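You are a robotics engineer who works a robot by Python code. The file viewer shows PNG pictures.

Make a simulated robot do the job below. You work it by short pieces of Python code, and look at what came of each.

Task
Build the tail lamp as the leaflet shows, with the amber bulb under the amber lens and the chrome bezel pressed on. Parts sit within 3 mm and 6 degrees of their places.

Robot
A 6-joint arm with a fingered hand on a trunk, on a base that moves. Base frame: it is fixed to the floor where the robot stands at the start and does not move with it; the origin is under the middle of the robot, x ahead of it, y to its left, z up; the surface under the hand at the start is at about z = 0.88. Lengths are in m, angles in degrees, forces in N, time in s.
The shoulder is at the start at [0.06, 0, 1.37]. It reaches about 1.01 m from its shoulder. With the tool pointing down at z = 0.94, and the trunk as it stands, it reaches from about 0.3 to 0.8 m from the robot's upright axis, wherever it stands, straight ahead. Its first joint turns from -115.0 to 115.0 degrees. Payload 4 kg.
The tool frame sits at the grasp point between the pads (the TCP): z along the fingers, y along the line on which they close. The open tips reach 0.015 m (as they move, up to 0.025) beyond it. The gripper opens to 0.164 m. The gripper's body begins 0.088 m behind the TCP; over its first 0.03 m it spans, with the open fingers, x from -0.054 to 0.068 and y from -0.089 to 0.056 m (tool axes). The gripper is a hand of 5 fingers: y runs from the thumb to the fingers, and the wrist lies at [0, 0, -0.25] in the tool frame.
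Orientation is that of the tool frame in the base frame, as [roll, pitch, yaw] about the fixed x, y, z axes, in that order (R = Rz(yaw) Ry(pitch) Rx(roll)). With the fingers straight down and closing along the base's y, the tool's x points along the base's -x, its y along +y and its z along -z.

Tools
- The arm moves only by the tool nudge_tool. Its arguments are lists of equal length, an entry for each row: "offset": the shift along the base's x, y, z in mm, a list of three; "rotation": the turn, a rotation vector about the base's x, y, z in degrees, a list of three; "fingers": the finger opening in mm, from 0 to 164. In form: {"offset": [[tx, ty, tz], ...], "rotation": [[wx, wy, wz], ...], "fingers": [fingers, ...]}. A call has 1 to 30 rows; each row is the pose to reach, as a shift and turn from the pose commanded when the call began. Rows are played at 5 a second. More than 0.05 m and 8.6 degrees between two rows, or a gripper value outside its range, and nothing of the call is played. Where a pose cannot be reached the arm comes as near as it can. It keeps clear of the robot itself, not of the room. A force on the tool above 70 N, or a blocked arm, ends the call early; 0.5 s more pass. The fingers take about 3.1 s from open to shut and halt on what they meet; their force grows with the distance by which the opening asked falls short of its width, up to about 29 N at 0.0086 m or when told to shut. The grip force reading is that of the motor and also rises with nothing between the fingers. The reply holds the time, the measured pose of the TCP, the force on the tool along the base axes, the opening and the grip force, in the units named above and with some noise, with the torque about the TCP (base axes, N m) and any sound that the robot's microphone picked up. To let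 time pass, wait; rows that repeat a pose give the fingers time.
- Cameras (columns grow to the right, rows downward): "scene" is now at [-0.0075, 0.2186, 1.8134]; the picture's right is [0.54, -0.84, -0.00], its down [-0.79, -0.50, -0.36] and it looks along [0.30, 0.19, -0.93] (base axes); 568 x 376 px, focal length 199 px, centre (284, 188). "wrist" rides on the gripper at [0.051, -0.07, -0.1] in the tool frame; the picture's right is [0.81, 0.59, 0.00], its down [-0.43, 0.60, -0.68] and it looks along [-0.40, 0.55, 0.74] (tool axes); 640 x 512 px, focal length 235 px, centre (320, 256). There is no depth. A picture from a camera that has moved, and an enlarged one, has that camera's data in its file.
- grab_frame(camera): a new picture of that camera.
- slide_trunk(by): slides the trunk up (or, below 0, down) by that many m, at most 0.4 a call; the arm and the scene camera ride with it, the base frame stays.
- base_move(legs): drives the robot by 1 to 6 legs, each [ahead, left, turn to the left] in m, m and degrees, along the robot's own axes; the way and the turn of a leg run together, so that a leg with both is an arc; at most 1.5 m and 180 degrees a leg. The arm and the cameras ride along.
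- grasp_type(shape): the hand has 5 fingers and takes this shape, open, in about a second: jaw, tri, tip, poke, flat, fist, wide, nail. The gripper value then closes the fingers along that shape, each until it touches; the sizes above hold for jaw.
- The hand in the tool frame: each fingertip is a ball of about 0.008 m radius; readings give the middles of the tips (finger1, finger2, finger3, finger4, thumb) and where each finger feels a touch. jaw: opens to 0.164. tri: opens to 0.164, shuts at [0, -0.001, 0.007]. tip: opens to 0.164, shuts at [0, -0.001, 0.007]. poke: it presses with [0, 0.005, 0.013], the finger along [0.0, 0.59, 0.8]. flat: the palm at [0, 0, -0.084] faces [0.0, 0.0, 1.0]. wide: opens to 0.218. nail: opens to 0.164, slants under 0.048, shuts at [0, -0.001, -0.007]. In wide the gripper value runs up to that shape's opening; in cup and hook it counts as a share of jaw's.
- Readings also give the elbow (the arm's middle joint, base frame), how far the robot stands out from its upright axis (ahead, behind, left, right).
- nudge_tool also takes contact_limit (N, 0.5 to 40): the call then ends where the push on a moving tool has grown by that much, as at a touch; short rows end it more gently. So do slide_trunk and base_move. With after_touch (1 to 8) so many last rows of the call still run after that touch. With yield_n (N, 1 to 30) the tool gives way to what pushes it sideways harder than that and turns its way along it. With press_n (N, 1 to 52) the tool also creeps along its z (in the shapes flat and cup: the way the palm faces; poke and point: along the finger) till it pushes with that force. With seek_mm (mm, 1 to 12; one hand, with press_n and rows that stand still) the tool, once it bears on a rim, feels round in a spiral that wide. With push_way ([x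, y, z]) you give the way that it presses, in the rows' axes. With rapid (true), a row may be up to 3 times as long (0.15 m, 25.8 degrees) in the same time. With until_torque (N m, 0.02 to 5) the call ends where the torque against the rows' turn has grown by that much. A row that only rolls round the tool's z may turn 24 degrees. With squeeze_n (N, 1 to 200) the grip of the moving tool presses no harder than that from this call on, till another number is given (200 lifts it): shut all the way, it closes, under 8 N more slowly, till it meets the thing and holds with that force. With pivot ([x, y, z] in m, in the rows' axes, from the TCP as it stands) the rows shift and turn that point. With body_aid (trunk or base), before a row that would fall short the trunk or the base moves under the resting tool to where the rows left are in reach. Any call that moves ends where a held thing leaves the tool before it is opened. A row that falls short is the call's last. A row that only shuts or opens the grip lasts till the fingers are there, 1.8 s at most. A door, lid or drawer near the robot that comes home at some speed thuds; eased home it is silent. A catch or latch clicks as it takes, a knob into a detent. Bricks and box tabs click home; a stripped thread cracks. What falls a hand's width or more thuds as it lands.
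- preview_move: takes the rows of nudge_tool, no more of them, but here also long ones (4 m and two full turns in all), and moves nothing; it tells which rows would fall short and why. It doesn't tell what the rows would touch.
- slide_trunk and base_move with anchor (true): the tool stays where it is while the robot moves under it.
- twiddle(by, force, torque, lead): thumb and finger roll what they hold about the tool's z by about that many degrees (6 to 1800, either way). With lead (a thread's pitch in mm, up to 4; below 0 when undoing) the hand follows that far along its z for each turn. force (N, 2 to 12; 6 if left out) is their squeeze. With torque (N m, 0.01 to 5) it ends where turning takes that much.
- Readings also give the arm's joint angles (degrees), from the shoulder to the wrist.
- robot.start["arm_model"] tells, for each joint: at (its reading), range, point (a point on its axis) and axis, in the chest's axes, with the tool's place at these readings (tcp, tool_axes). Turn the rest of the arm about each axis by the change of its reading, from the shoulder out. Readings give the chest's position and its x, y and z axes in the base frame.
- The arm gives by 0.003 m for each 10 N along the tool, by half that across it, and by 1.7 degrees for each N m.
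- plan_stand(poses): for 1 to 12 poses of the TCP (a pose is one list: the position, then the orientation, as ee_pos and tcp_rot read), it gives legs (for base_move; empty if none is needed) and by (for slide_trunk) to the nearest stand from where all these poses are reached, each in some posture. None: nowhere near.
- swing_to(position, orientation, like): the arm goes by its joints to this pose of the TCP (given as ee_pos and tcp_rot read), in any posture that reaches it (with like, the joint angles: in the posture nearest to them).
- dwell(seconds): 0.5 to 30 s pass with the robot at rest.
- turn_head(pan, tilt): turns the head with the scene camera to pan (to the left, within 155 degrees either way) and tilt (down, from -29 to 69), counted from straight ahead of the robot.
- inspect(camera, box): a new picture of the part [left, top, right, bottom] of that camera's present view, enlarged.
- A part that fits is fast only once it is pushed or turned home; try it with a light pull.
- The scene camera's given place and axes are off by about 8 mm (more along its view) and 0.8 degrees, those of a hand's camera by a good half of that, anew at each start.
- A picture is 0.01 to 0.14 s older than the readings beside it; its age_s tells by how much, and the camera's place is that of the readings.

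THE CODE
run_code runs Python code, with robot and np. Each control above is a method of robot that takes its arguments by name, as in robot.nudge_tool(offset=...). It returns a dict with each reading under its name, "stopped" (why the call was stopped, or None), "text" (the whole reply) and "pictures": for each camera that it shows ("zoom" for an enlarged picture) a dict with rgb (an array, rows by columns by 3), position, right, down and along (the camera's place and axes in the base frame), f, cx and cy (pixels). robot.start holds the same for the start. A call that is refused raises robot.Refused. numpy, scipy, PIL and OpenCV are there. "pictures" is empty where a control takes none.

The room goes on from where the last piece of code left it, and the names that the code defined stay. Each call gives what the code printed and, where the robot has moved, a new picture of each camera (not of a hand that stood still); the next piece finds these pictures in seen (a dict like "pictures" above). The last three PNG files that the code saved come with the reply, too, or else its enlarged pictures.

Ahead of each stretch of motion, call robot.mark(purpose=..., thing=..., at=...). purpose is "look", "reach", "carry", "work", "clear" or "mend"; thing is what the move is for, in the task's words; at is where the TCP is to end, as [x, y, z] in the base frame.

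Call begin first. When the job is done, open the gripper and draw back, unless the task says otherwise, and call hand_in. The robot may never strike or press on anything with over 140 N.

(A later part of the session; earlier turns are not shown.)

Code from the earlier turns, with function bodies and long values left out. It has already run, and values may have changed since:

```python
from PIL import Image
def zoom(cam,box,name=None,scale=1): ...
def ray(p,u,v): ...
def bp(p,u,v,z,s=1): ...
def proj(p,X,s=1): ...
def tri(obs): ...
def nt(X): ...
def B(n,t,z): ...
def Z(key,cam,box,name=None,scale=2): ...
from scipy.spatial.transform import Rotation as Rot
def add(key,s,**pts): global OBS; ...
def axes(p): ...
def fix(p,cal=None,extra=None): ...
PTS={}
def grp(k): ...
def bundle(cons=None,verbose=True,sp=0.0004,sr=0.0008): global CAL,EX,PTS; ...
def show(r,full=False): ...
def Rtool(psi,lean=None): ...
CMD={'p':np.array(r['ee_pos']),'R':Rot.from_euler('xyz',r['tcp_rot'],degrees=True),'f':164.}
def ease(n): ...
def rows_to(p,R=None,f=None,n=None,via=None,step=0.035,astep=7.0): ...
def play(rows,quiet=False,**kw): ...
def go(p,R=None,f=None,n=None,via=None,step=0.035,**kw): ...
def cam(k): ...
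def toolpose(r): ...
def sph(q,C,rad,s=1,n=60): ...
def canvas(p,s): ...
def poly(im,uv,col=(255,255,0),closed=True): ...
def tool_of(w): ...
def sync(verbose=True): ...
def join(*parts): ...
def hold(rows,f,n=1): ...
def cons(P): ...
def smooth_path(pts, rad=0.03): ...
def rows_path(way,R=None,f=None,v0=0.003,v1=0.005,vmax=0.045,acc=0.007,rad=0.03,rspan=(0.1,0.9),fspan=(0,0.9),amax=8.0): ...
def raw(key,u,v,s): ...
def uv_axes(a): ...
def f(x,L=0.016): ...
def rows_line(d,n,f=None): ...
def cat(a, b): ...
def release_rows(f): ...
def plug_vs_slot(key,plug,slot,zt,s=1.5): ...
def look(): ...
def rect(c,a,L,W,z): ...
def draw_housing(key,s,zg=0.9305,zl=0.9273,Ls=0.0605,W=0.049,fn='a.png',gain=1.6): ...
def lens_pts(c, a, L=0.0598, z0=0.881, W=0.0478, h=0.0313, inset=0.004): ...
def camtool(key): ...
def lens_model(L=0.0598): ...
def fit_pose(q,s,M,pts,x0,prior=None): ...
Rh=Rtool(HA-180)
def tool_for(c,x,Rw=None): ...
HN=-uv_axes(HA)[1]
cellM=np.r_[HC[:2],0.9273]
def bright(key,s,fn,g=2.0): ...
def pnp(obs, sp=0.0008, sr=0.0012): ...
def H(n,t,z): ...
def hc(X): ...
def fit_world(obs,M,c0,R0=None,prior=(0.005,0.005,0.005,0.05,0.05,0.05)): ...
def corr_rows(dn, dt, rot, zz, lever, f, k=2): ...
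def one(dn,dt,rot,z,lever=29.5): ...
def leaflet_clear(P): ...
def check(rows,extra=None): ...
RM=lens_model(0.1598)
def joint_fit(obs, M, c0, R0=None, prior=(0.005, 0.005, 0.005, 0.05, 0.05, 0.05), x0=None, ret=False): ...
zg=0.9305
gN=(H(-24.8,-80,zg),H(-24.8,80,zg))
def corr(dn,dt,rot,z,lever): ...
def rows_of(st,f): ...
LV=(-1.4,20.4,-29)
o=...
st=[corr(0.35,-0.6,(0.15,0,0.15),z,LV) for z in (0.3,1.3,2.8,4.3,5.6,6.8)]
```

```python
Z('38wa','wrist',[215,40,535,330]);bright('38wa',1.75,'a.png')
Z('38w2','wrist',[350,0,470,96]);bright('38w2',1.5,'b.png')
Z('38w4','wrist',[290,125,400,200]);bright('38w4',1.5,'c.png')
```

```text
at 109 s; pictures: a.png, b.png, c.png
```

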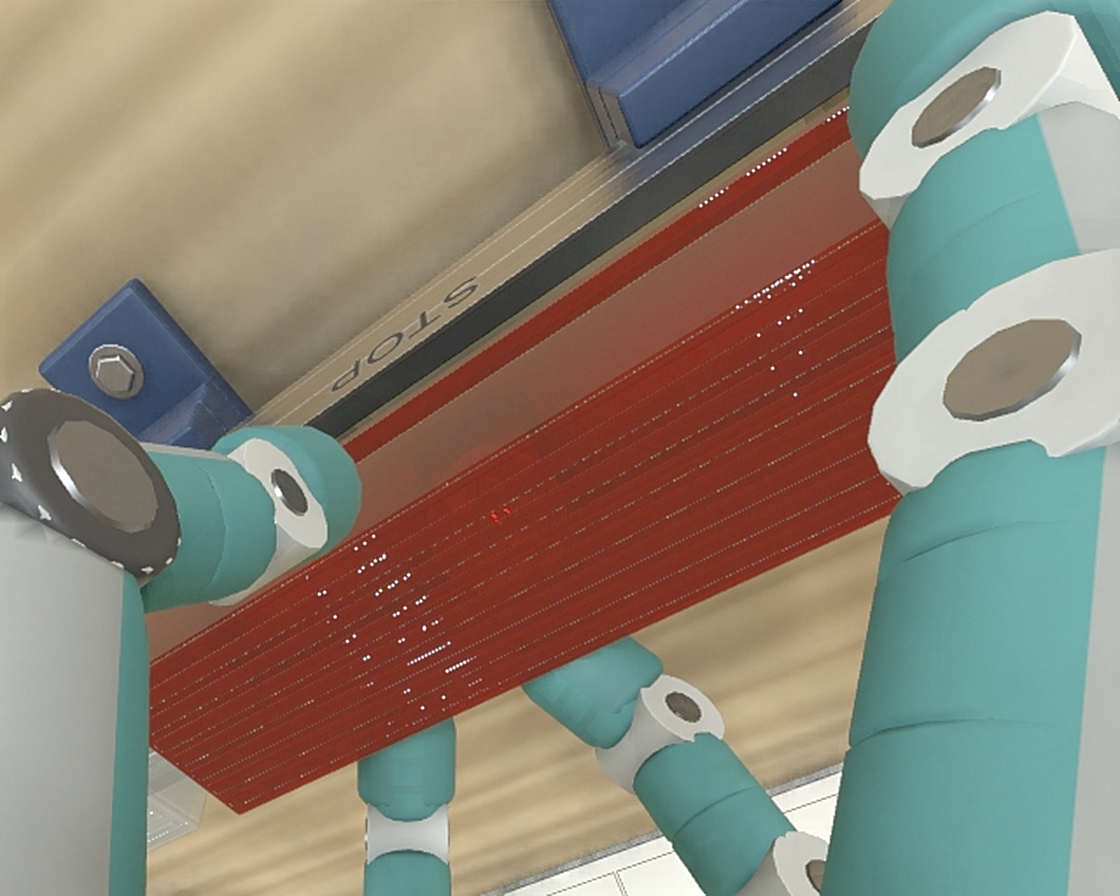

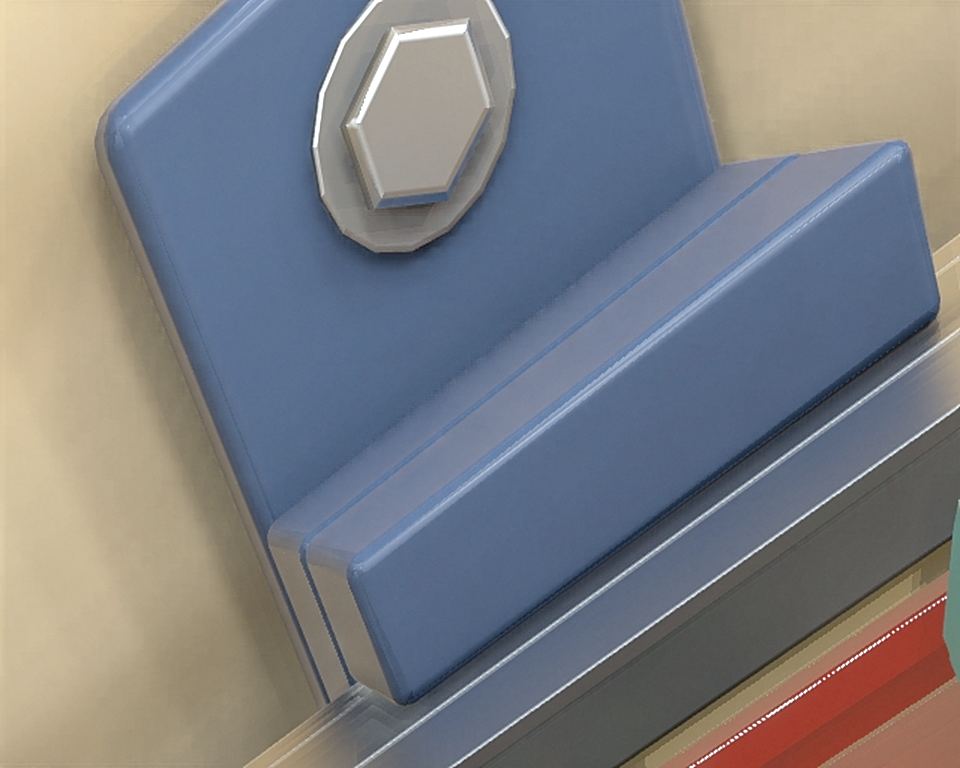

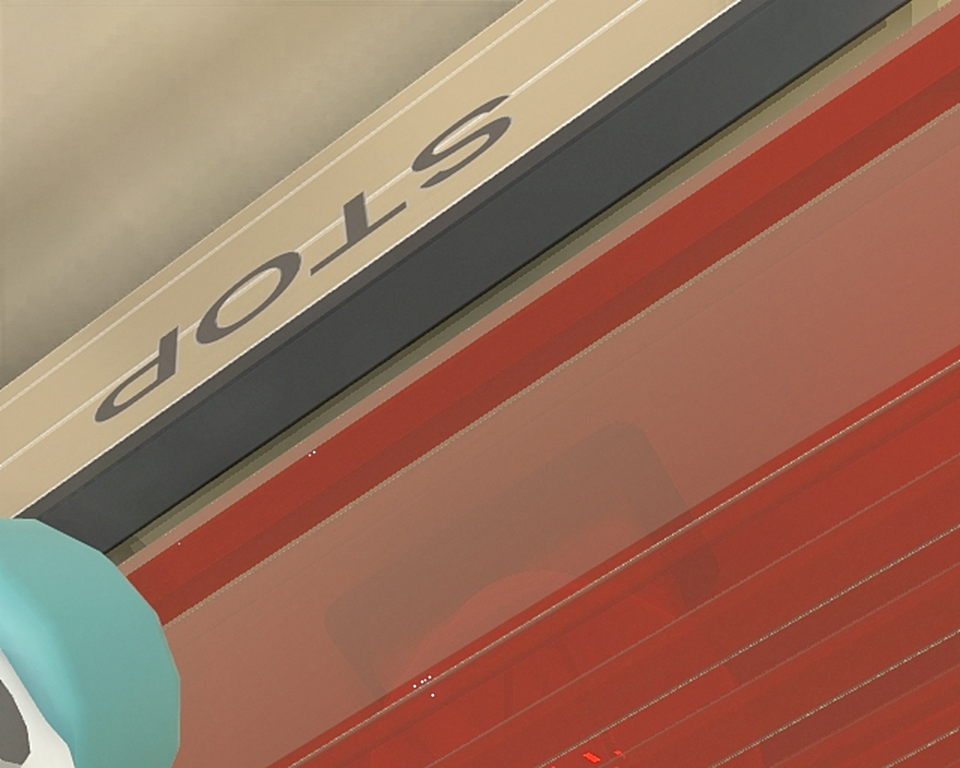

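```python
o=[('38wa',1.75,1.0,PTS['boltNR'],(115,373)),('38w2',1.5,4,PTS['boltNL'],(420,114)),
('38w2',1.5,1.0,gN,(622,767)),('38w2',1.5,1.0,gN,(951,539)),('38w4',1.5,1.0,gN,(105,553)),('38w4',1.5,1.0,gN,(911,0)),
('38w2',1.5,1.0,('Bnl','Bnr'),(662,767)),('38w2',1.5,1.0,('Bnl','Bnr'),(948,571)),('38w4',1.5,1.0,('Bnl','Bnr'),(118,567)),('38w4',1.5,1.0,('Bnl','Bnr'),(950,0)),
('38w4',1.5,2,('Wnl','Wnr'),(166,625)),('38w4',1.5,2,('Wnl','Wnr'),(959,104)),
('38wa',1.75,1,('Tnl','Tnr'),(150,667)),('38wa',1.75,1,('Tnl','Tnr'),(881,220)),('38wa',1.75,1,('Tfl','Tfr'),(891,515)),('38wa',1.75,1,'Tfr',(240,815)),
('38s1',2,1.5,H(-24.8,-80.45,zg),(600,520)),('38s1',2,1.5,H(-24.8,-85.3,zg),(637,537)),('38s2',2,1.5,H(-24.8,85.3,zg),(361,478)),
('38s1',2,1.5,'Bnr',(600,513)),('38s1',2,2,'Wnr',(593,469)),('38s1',2,3,'Tnr',(645,373)),('38s1',2,1.5,('Bnl','Bnr'),(0,193)),('38s1',2,1.5,('Tfl','Tfr'),(708,115)),('38s1',2,1.5,('Ffr','Fnr'),(726,311)),
('38s2',2,1.5,'Tfl',(599,155)),('38s2',2,1.5,('Bnl','Bnr'),(884,749)),('38s2',2,1.5,('Tfl','Tfr'),(1028,376))]
x=joint_fit(o,RM,cellM)
R_=(Rot.from_rotvec(x[3:6])*Rh).as_matrix()
for k in ('Bnl','Bfl','Bfr','Bnr'): print(k,hc(cellM+x[:3]+R_@RM[k])-[0,0,927.3])
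```

```text
offset n,t,z mm [0.5983 0.1465 3.4014] rot about n,t,z [ 0.3467 -2.5275  0.0433] 
sd [0.2855 0.3595 0.7062] [0.4712 0.4747 0.1987] 
res [ 0.7 -1.1 -1.  -1.  -1.   0.1  0.8  0.4  0.8 -0.  -0.5 -1.2  0.6  1.1
  0.1 -1.4  0.8 -0.7 -0.1  1.5  0.2 -0.3  0.2 -0.2 -0.3  1.   0.2  0.4
  0.5 -0.6  1.  -0.5 -0.1  0.7 -1.3 -0.7 -0.2  0.5] 
extra {'38s': array([-0.2,  0. ,  0.4]), '38w': array([-0.2,  0.7, -0.8])}
Bnl [-23.3494  80.0301   2.8294]
Bfl [24.4041 80.0599  4.9374]
Bfr [ 24.5461 -79.7372   3.9734]
Bnr [-23.2074 -79.7669   1.8654]
at 109 s; pictures: none, as the robot has not moved
```

```python
robot.mark(purpose="work",thing="red lens",at=[0.465,0.599,0.9555])
CMD['p']=np.array([0.4662,0.5993,0.9587])
st=[corr(dn,0,(0,0,0),z,LV) for dn,z in ((-0.8,-0.2),(-1.3,-0.2),(-1.3,0.8),(-1.3,2.0),(-1.3,3.2),(-1.3,4.2))]
r=play(rows_of(st,35),contact_limit=7)
p,R=look()
Z('39w3','wrist',[290,60,480,200]);bright('39w3',1.5,'a.png')
Z('39s1','scene',[324,156,344,176]);bright('39s1',2,'b.png')
Z('39s2','scene',[298,140,320,160]);bright('39s2',2,'c.png')
```

```text
t: 110.8
ee_pos: [0.4661, 0.5985, 0.9557]
tcp_rot: [179.6, -0.7, 104.8]
wrist_force: [-0.8, 1.5, 3.6]
ft_torque: [-0.07, 0.05, -0.16]
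width: 0.0452
grasp_force: 5.5
fingertips: [[0.0901, -0.0297, 0.0052], [0.0172, 0.024, 0.0047], [-0.0175, 0.0231, 0.0056], [-0.0946, -0.0324, 0.0028], [-0.0002, -0.0276, 0.0066]]
touch: [-, [0.0181, 0.0184, 0.0053], [-0.0157, 0.0171, 0.0055], [-0.0878, -0.0228, -0.0048], [-0.0003, -0.0235, 0.0052]]
joint angles: [-37.3, 41.7, 0.0, 105.7, 0.7, 31.7, 36.0]
joints allow a turn about the tool's z of: [130.0, -200.0]
cmd [0.4649 0.599  0.9545] meas-cmd mm [ 1.163 -0.493  1.2  ]
cam-derived [0.4652 0.5991 0.9544] -cmd mm [ 0.2439  0.0703 -0.1366] [-0.0003 -0.1143 -0.1348]
at 111 s; pictures: scene, wrist, a.png, b.png, c.png
```

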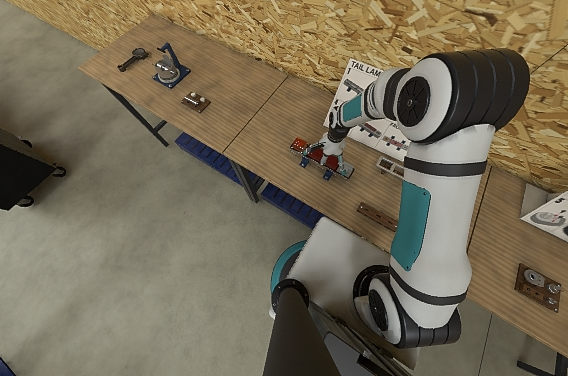

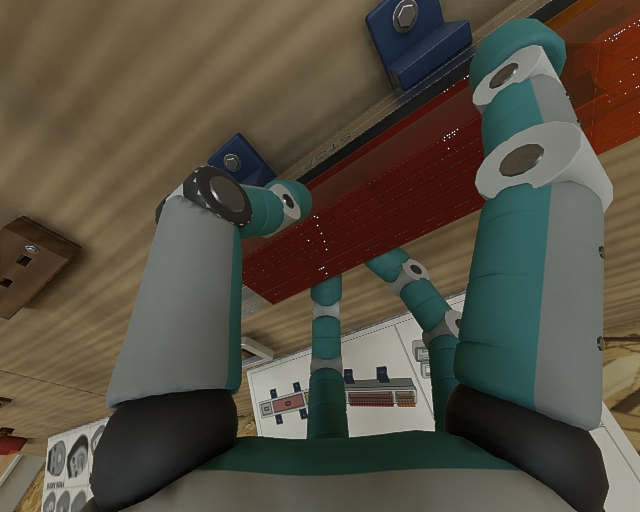

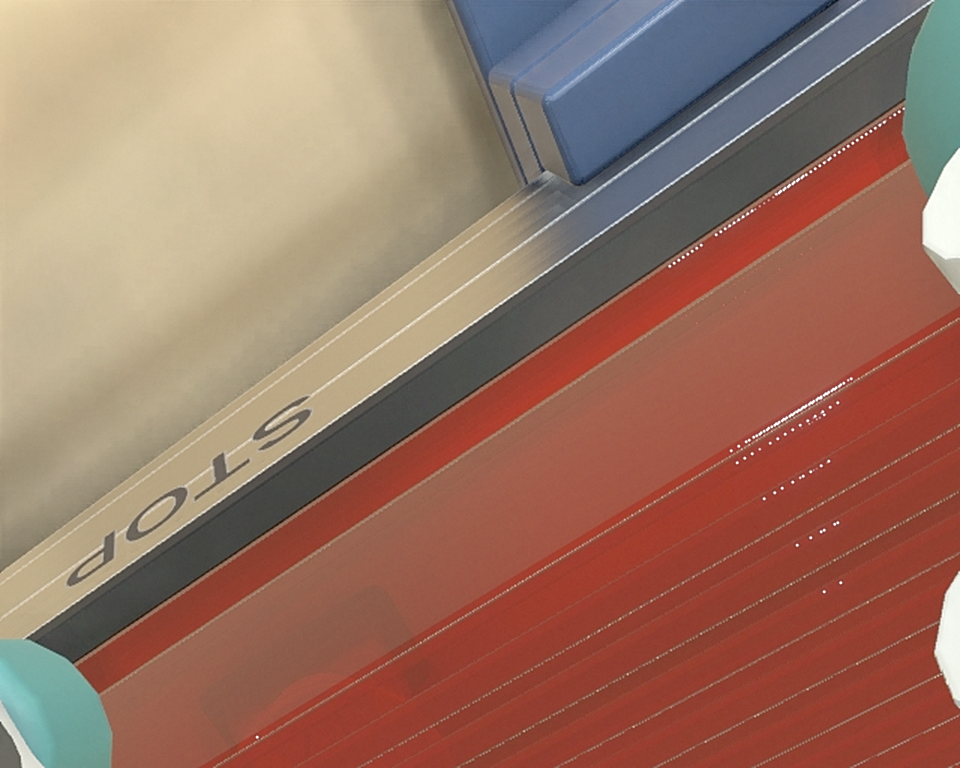

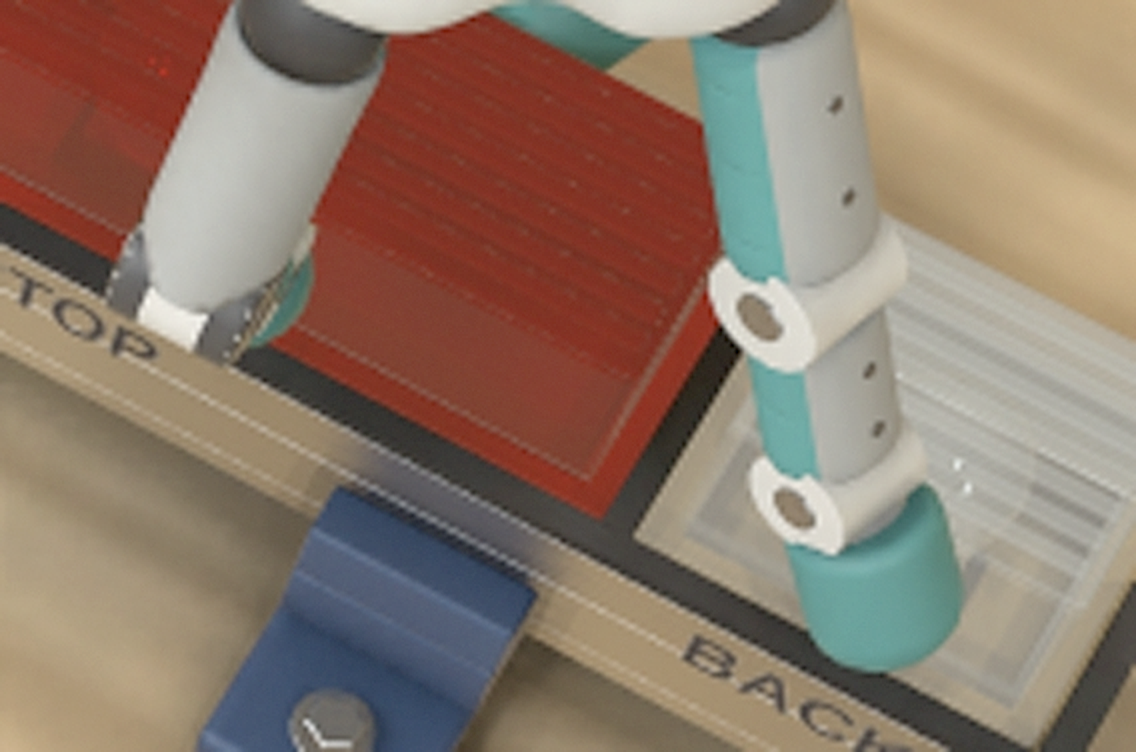

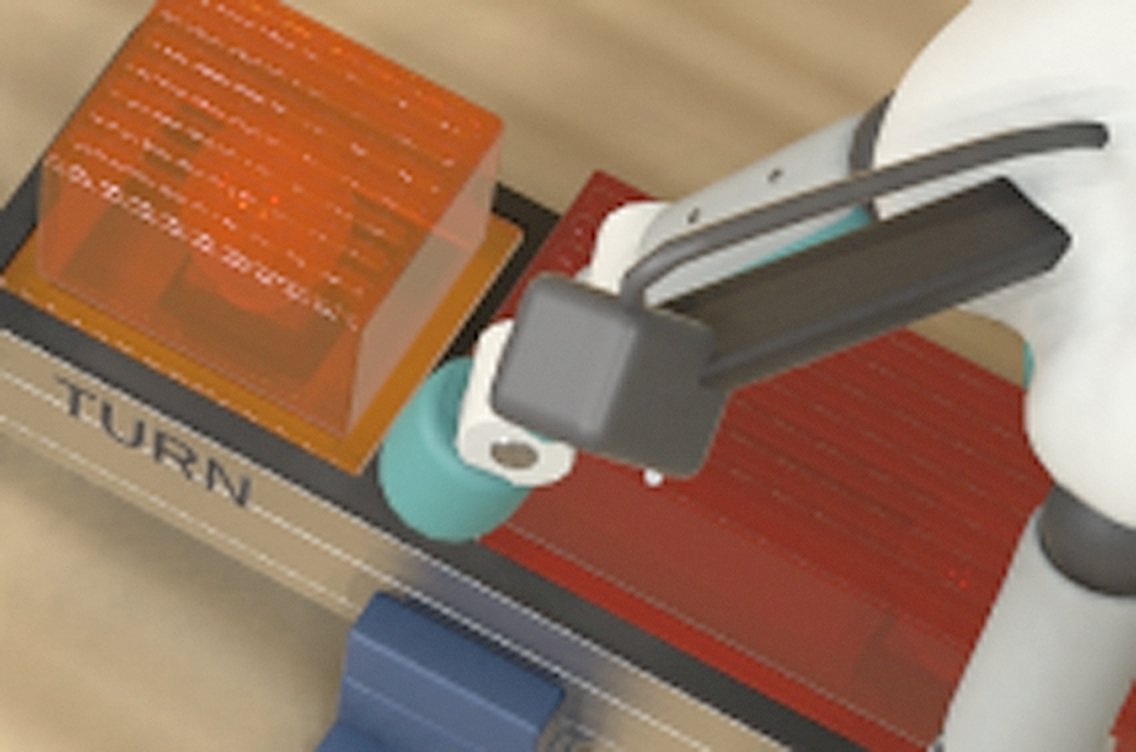

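```python
Zs=[n for n in PTS if n[0]=='z' and n[1]!='s']
ZC=np.mean([PTS[n] for n in Zs],0)
e=sum(PTS['zL'+s+'l']-PTS['zR'+s+'r'] for s in 'nf');ZA=np.degrees(np.arctan2(e[1],e[0]));ZT,ZN=uv_axes(ZA);ZN=-ZN
print(ZC,ZA)
def zc(X): return np.array([(X-ZC)@ZN,(X-ZC)@ZT,X[2]])*1000
for n in Zs: print(n,zc(PTS[n]).round(1))
def depth_of(key,s,top,uv):
    zz=np.linspace(0,0.02,201);e=[np.linalg.norm(proj(cam(key),top-[0,0,z],s)-uv) for z in zz];return zz[np.argmin(e)]*1000,min(e)
print('thickness',depth_of('1wz',1.75,PTS['zLfl'],(703,835)),depth_of('2wz',1.75,PTS['zMfr'],(327,563)))
def draw_bezel(key,s,fn,L=0.305,W=0.061,h=0.008):
    q=cam(key);im=np.clip((canvas(q,s)/255.)**0.7*1.2*255,0,255).astype(np.uint8)
    poly(im,proj(q,rect(ZC,ZA,L,W,ZC[2]),s),(255,255,0));poly(im,proj(q,rect(ZC,ZA,L,W,ZC[2]-h),s),(0,255,255))
    Image.fromarray(im).save(fn)
draw_bezel('1wz',1.75,'a.png');draw_bezel('2wz',1.75,'b.png');draw_bezel('1z',2,'c.png')
```

```text
[0.6882 0.2855 0.9024] 103.68925250070903
zRfr [  20.9 -143.   902.4]
zLfl [ 20.8 142.8 902.4]
zLfr [ 20.9  89.  902.3]
zLnl [-20.7 142.4 902.3]
zLnr [-20.5  89.2 902.5]
zMfl [ 20.7  77.2 902.4]
zMfr [ 20.9 -76.6 902.3]
zMnl [-20.7  76.4 902.3]
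zMnr [-21.1 -76.5 902.4]
zRfl [ 20.5 -89.1 902.4]
zRnl [-20.8 -89.1 902.4]
zRnr [ -20.8 -142.8  902.4]
thickness (np.float64(9.9), np.float64(0.9309010900896562)) (np.float64(10.200000000000001), np.float64(1.544011217324524))
at 111 s; pictures: a.png, b.png, c.png
```

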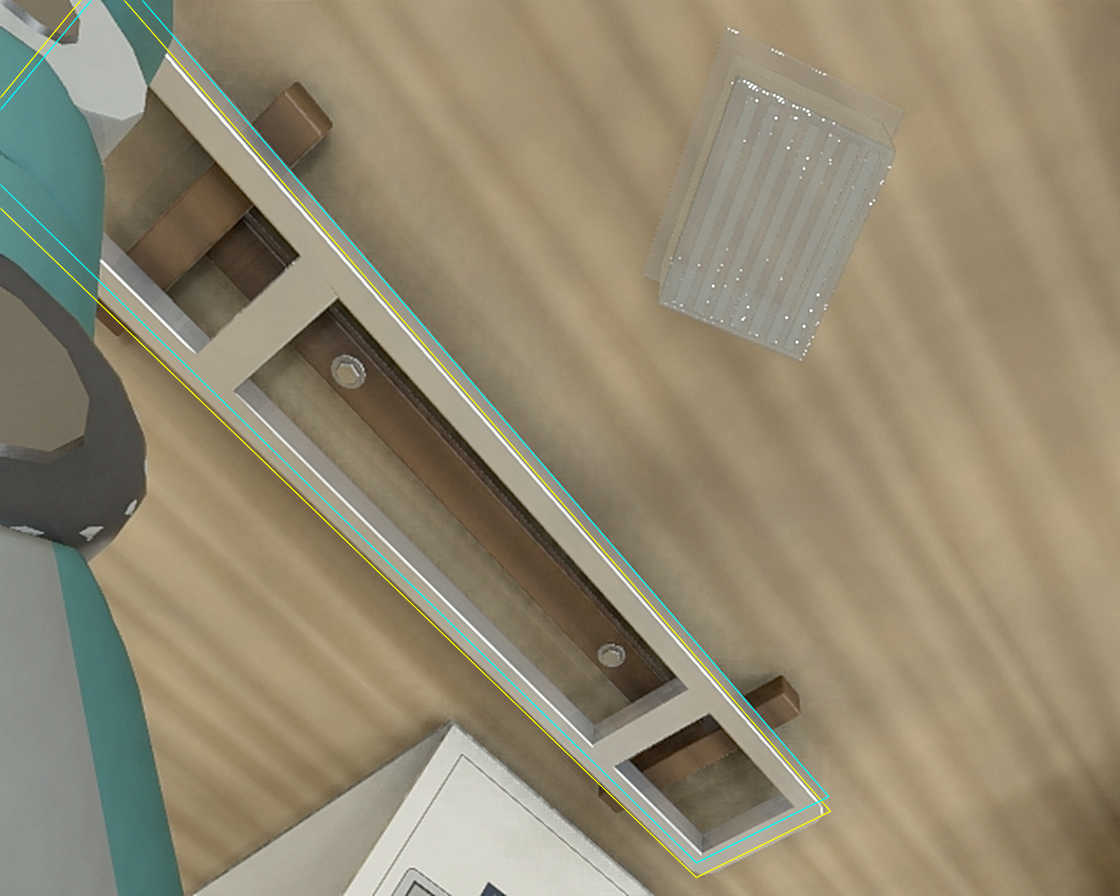

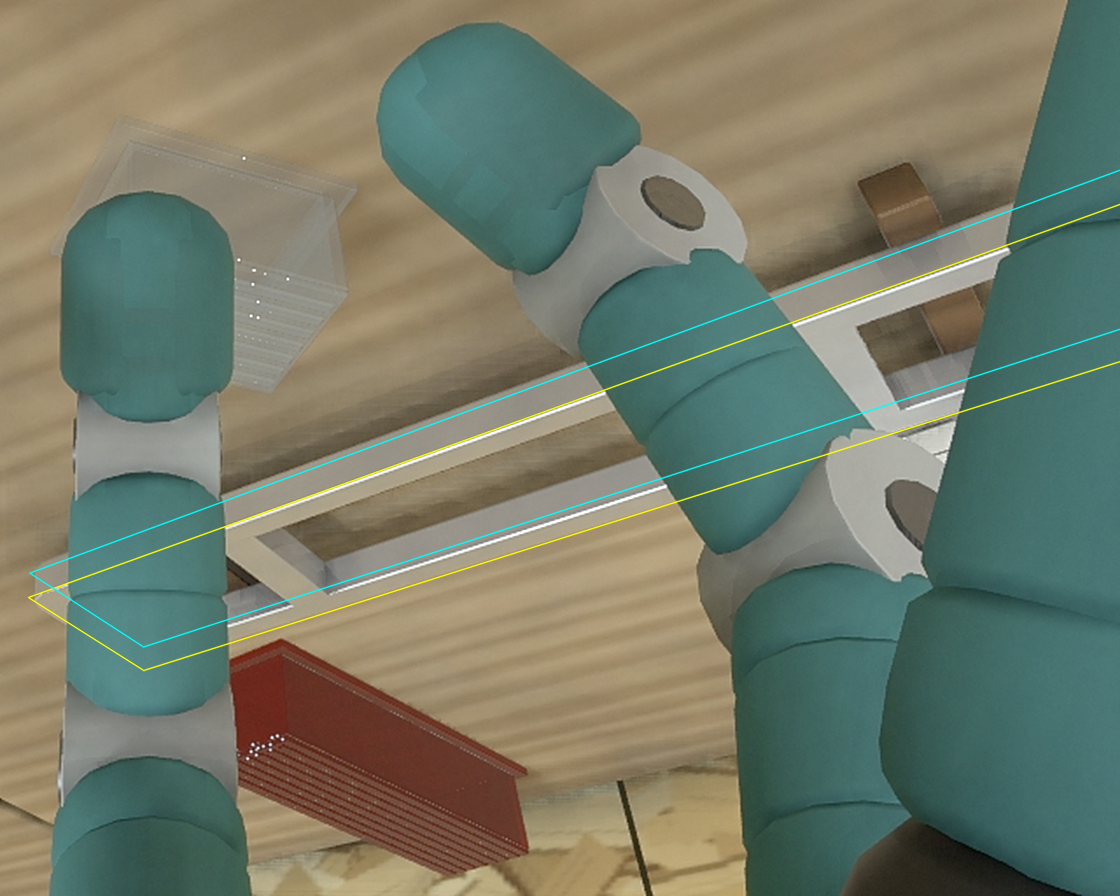

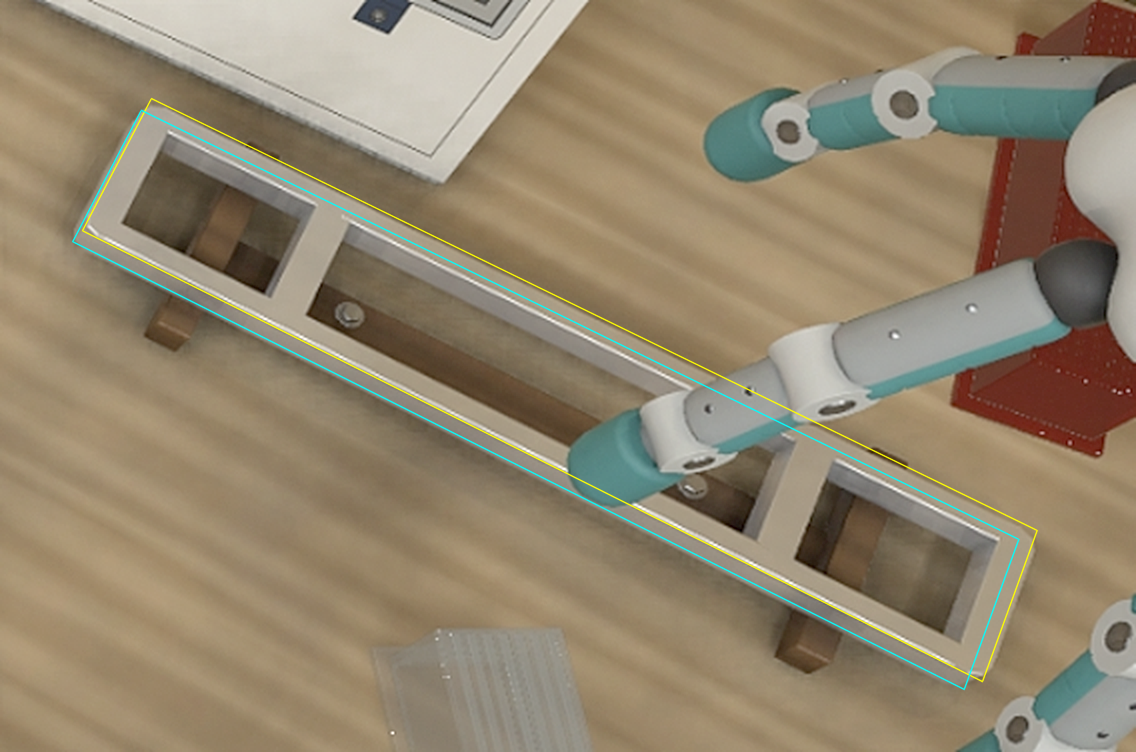

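```python
robot.mark(purpose="clear",thing="red lens",at=list(CMD['p']+[0,0,0.04]))
r=play(release_rows(68),quiet=True);print(r['width'],r['wrist_force'],r['stopped'],r['fingertips'])
CMD['p']=CMD['p']+np.array([0.5,0,0])/1000
Rz=Rtool(ZA-180)
gZ=np.r_[(ZC+Rz.apply([0,0.0037,0]))[:2],0.9040]
robot.mark(purpose="reach",thing="chrome bezel",at=list(gZ))
rows=rows_path([np.r_[CMD['p'][:2],1.012],np.r_[gZ[:2],0.995],gZ],Rz,86,v0=0.005,v1=0.003,acc=0.007,rad=0.03,rspan=(0.15,0.8))
pv=robot.preview_move(**rows)['text'];print(np.array(rows['offset']).round(0).tolist(),check(rows),pv)
if 'every row' in pv:
    r=play(rows)
    p,R=look()
    Z('40wa','wrist',[100,0,640,400]);bright('40wa',1.75,'a.png')
    Z('40s','scene',[286,130,360,186],'b.png',2)
```

```text
0.0683 [1.2, 0.1, -0.2] None [[0.1111, -0.0359, -0.0088], [0.0241, 0.0343, 0.007], [-0.024, 0.0338, 0.0066], [-0.1103, -0.0357, -0.0089], [0.0005, -0.0418, 0.0061]]
[[0.0, 0.0, 5.0], [0.0, 0.0, 16.0], [1.0, -1.0, 34.0], [12.0, -16.0, 48.0], [30.0, -41.0, 53.0], [52.0, -72.0, 54.0], [77.0, -106.0, 52.0], [102.0, -141.0, 50.0], [127.0, -175.0, 48.0], [152.0, -210.0, 46.0], [177.0, -244.0, 44.0], [202.0, -278.0, 39.0], [221.0, -305.0, 27.0], [226.0, -313.0, 1.0], [226.0, -313.0, -22.0], [226.0, -313.0, -38.0], [226.0, -313.0, -48.0], [226.0, -313.0, -50.0]] [180, 187, 198, 201, 196, 185, 171, 157, 144, 130, 116, 101, 83, 64, 50, 40, 34, 32] every row is in reach
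fingertips at the last pose, as now bent (base frame): [[0.631, 0.386, 0.913], [0.719, 0.318, 0.897], [0.731, 0.272, 0.898], [0.683, 0.171, 0.913], [0.651, 0.277, 0.898]]
t: 116.9
ee_pos: [0.6923, 0.2861, 0.9025]
tcp_rot: [-179.8, -0.3, 104.0]
wrist_force: [-0.8, -1.2, -0.2]
ft_torque: [0.01, -0.01, -0.01]
width: 0.0859
grasp_force: 0.0
fingertips: [[0.1127, -0.037, -0.0114], [0.0294, 0.0412, 0.008], [-0.0299, 0.0409, 0.006], [-0.1117, -0.0362, -0.0098], [-0.0003, -0.0509, 0.0061]]
joint angles: [4.4, 52.6, 0.0, 94.5, 0.6, 33.1, -4.8]
joints allow a turn about the tool's z of: [170.0, -160.0]
cmd [0.6918 0.2864 0.904 ] meas-cmd mm [ 0.492 -0.256 -1.5  ]
cam-derived [0.6899 0.286  0.9048] -cmd mm [-1.8828 -0.3724  0.7574] [0.2856 0.1997 0.1389]
at 117 s; pictures: scene, wrist, a.png, b.png
```

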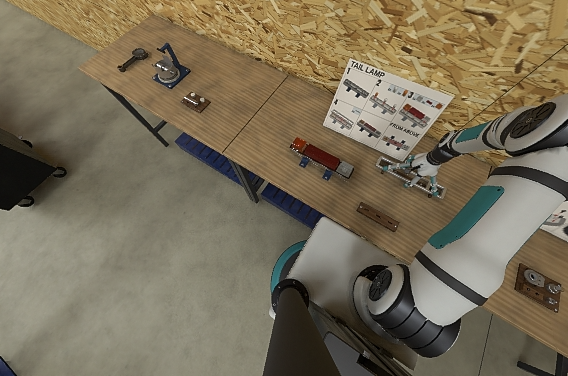

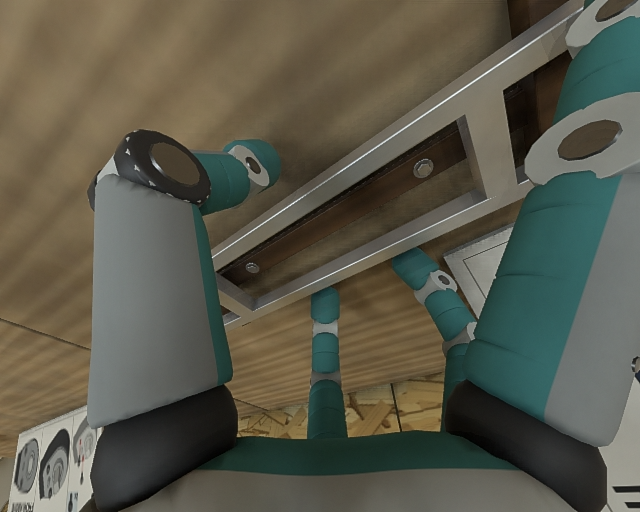

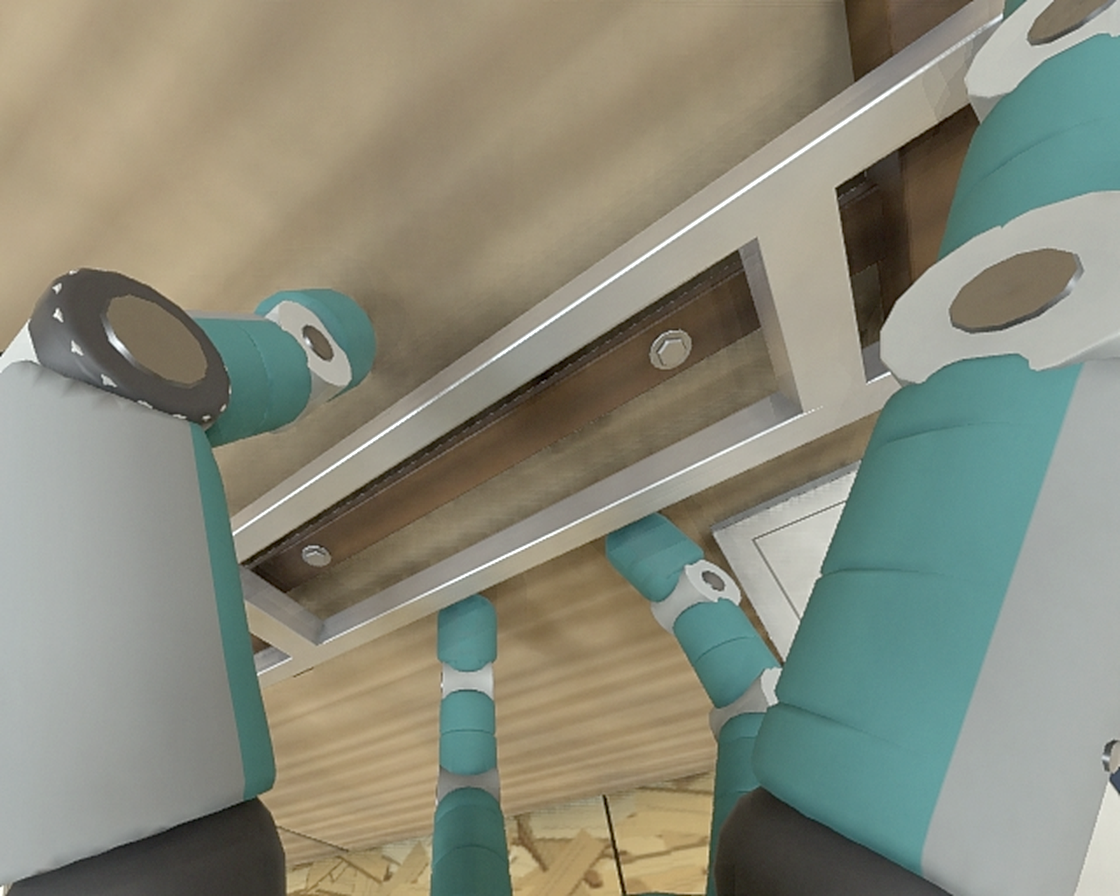

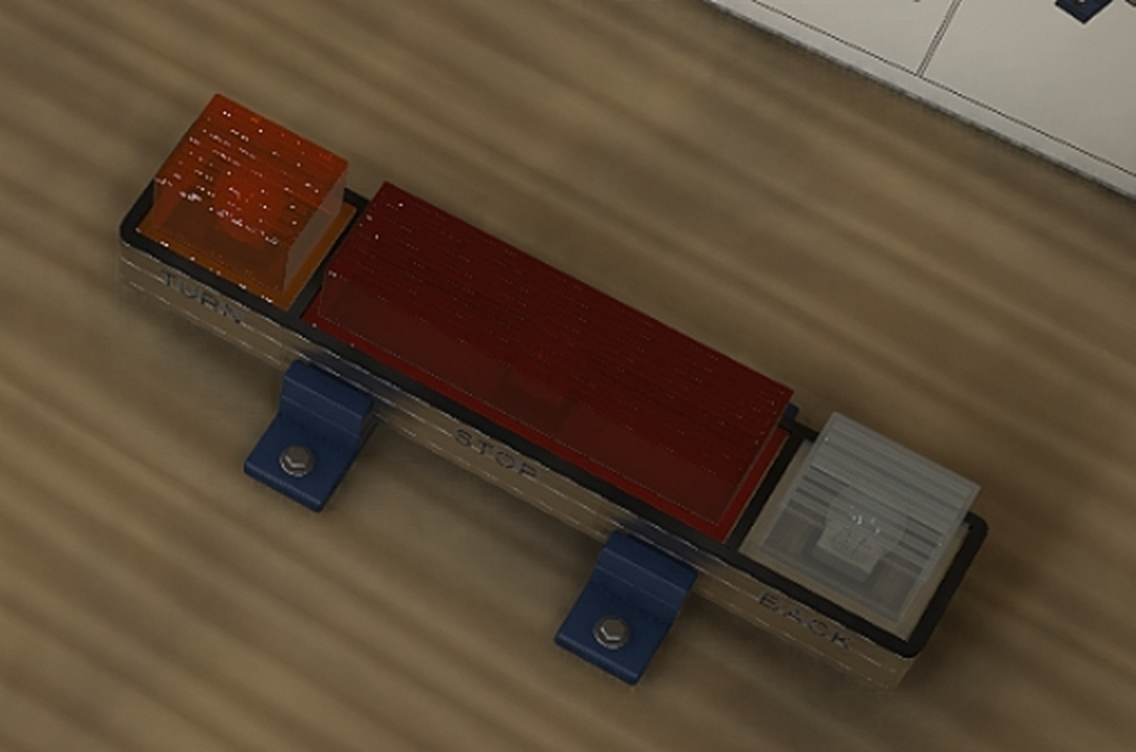

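```python
def bezel_model():
    M={}
    for w,(t0,t1) in dict(L=(89.1,142.8),M=(-76.7,76.7),R=(-142.8,-89.1)).items():
        for s,y in (('n',-20.75),('f',20.75)):
            for e,t in (('l',t1),('r',t0)):
                M[w+s+e]=np.array([t,y,-10.0])/1000;M[w+s+e+'b']=np.array([t,y,0.0])/1000
    for s,y in (('n',-30.2),('f',30.2)):
        for e,t in (('l',153),('r',-153)):
            M['O'+s+e]=np.array([t,y,-10.0])/1000;M['O'+s+e+'b']=np.array([t,y,0.0])/1000
    return M
ZM=bezel_model()
xZ=fit_pose(camtool('40wa'),1.75,ZM,dict(Mnl=(757,237),Mfl=(804,412),Mfr=(320,646),Lnr=(835,188),Lfr=(866,384),Rfl=(293,658),Mnlb=(739,249),Mflb=(779,391)),np.array([0,-0.003,0.012,0,0,0]))
Z('40s1','scene',[288,134,324,160]);bright('40s1',2,'a.png')
Z('40s2','scene',[324,154,360,182]);bright('40s2',2,'b.png')
```

```text
pose mm [ 2.0464  1.201  15.2076] deg [-5.7426 -2.9356  2.2004] res [  3.3   2.3   1.   -0.2  -0.4   0.   -3.8   7.9  -1.4  -1.    0.5   0.6
  -1.9 -14.9   3.7   4.9]
at 117 s; pictures: a.png, b.png
```

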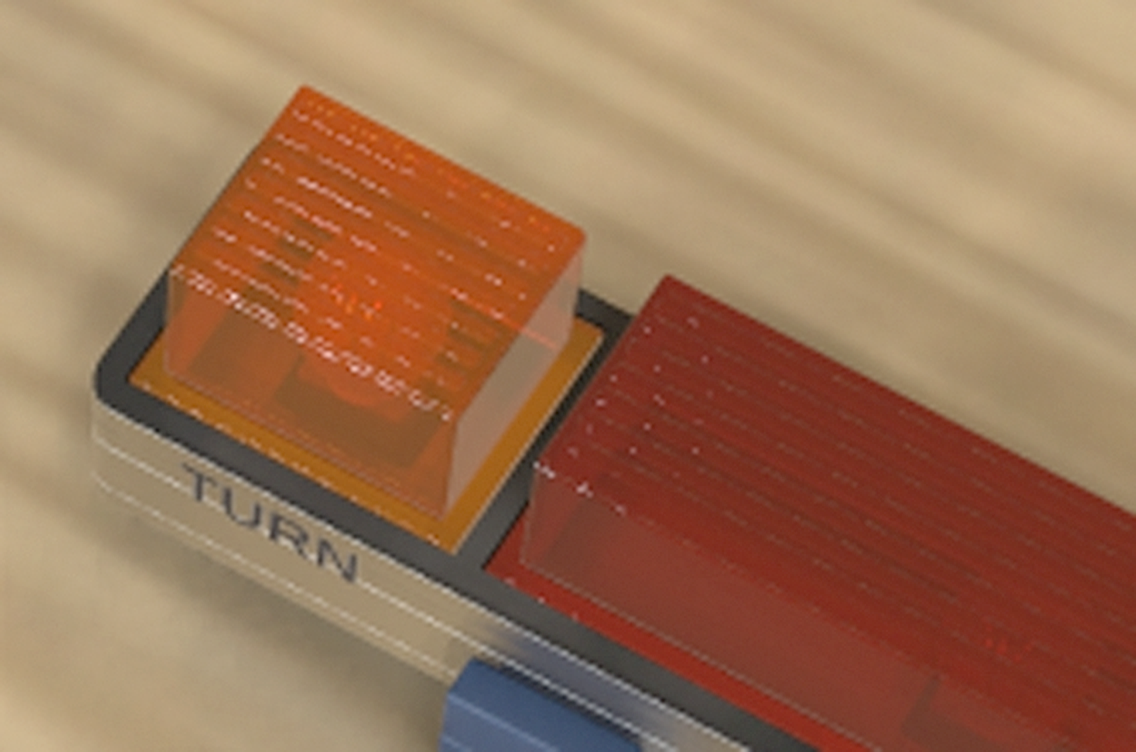

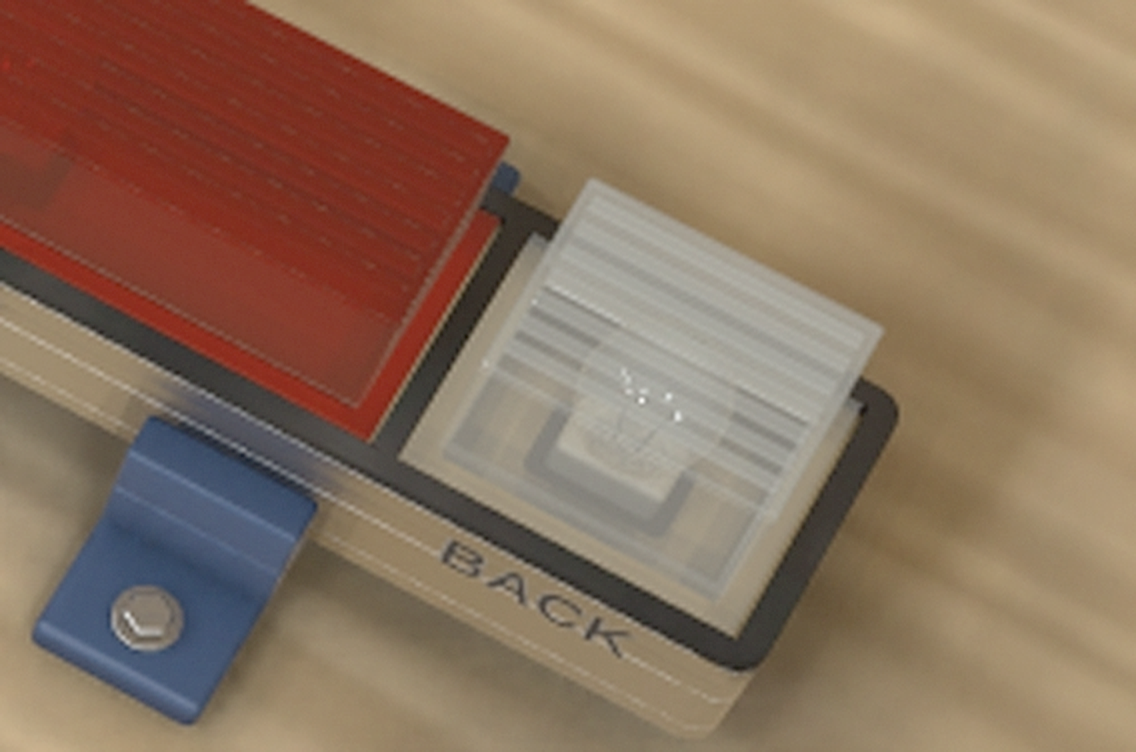

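```python
xZ=fit_pose(camtool('40wa'),1.75,ZM,dict(Mnl=(757,237),Mfl=(804,412),Mfr=(320,646),Lnr=(835,188),Lfr=(866,384),Rfl=(293,658),Mflb=(779,391)),np.array([0,-0.003,0.012,0,0,0]),prior=np.array([.01,.01,.01,.006,.006,.02]))
pnp([('40s',2,PTS['boltNR'],(610,631)),('40s',2,PTS['boltNL'],(296,460)),('40s1',2,H(-24.8,80.45,zg),(485,570)),('40s1',2,H(-24.8,146.15,zg),(127,381)),('40s2',2,H(-24.8,-146.15,zg),(739,637)),('40s2',2,H(-24.8,-80.45,zg),(369,443))],sp=0.001)
for k,pts in (('40s1',dict(Afl=(302,84),Afr=(586,233),Anl=(168,269),Anr=(455,421),Rfl=(667,274),Rnl=(534,465))),('40s2',dict(Rfr=(511,137),Cfl=(592,177),Cfr=(885,330),Cnl=(482,367),Cnr=(773,525)))):
    for n,uv in pts.items(): print(n,hc(bp(cam(k),*uv,0.9273+0.0313,2)).round(1))
```

```text
pose mm [-0.496  -1.8189 11.3378] deg [-0.0151 -0.1652  0.0432] res [-1.1  1.5 -1.4  0.6 -1.8 -0.2  0.7 -0.   1.  -2.4  0.9 -0.6  1.6  0.5]
extra [-0.471  -0.2569  0.9737] [ 0.0066 -0.0077  0.0058] res [ 1.5  0.   1.1  0.2 -1.6 -0.4 -0.3 -0.3 -0.7  0.4  1.4  0.2]
Afl [ 20.4 142.2 958.6]
Afr [ 20.   90.4 958.6]
Anl [-20.  142.2 958.6]
Anr [-20.2  90.5 958.6]
Rfl [ 20.1  76.  958.6]
Rnl [-20.5  76.2 958.6]
Rfr [ 20.4 -75.4 958.6]
Cfl [ 20.7 -89.7 958.6]
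Cfr [  20.4 -141.2  958.6]
Cnl [-19.3 -90.1 958.6]
Cnr [ -20.1 -141.   958.6]
at 117 s; pictures: none, as the robot has not moved
```

```python
rows=dict(offset=[(HN*1.5).round(2).tolist()]*3,rotation=[[0,0,0]]*3,fingers=[74,66,56])
r=play(rows,squeeze_n=12)
p,R=look()
Z('41wa','wrist',[100,0,640,400]);bright('41wa',1.75,'a.png')
Z('41s','scene',[370,148,454,204]);bright('41s',2,'b.png')
```

```text
t: 118.6
ee_pos: [0.6923, 0.2876, 0.9036]
tcp_rot: [-179.8, -0.3, 103.8]
wrist_force: [0.0, 0.0, 0.8]
mean force: [0.05, -0.08, -0.12]
ft_torque: [-0.03, 0.01, 0.01]
width: 0.0632
grasp_force: 12.1
fingertips: [[0.1121, -0.0366, -0.0105], [0.0235, 0.0313, 0.0057], [-0.0232, 0.0319, 0.0074], [-0.1133, -0.0364, -0.0111], [0.0, -0.0398, 0.0067]]
touch: [-, [0.0234, 0.0248, 0.0069], [-0.0237, 0.0248, 0.0077], -, [-0.001, -0.0343, 0.0066]]
joint angles: [4.4, 52.6, 0.0, 94.3, 0.6, 33.2, -4.8]
joints allow a turn about the tool's z of: [170.0, -160.0]
cmd [0.6933 0.2867 0.904 ] meas-cmd mm [-0.968  0.894 -0.4  ]
cam-derived [0.6923 0.2884 0.9039] -cmd mm [-0.9189  1.7396 -0.123 ] [0.2701 0.2636 0.2025]
at 119 s; pictures: scene, wrist, a.png, b.png
```

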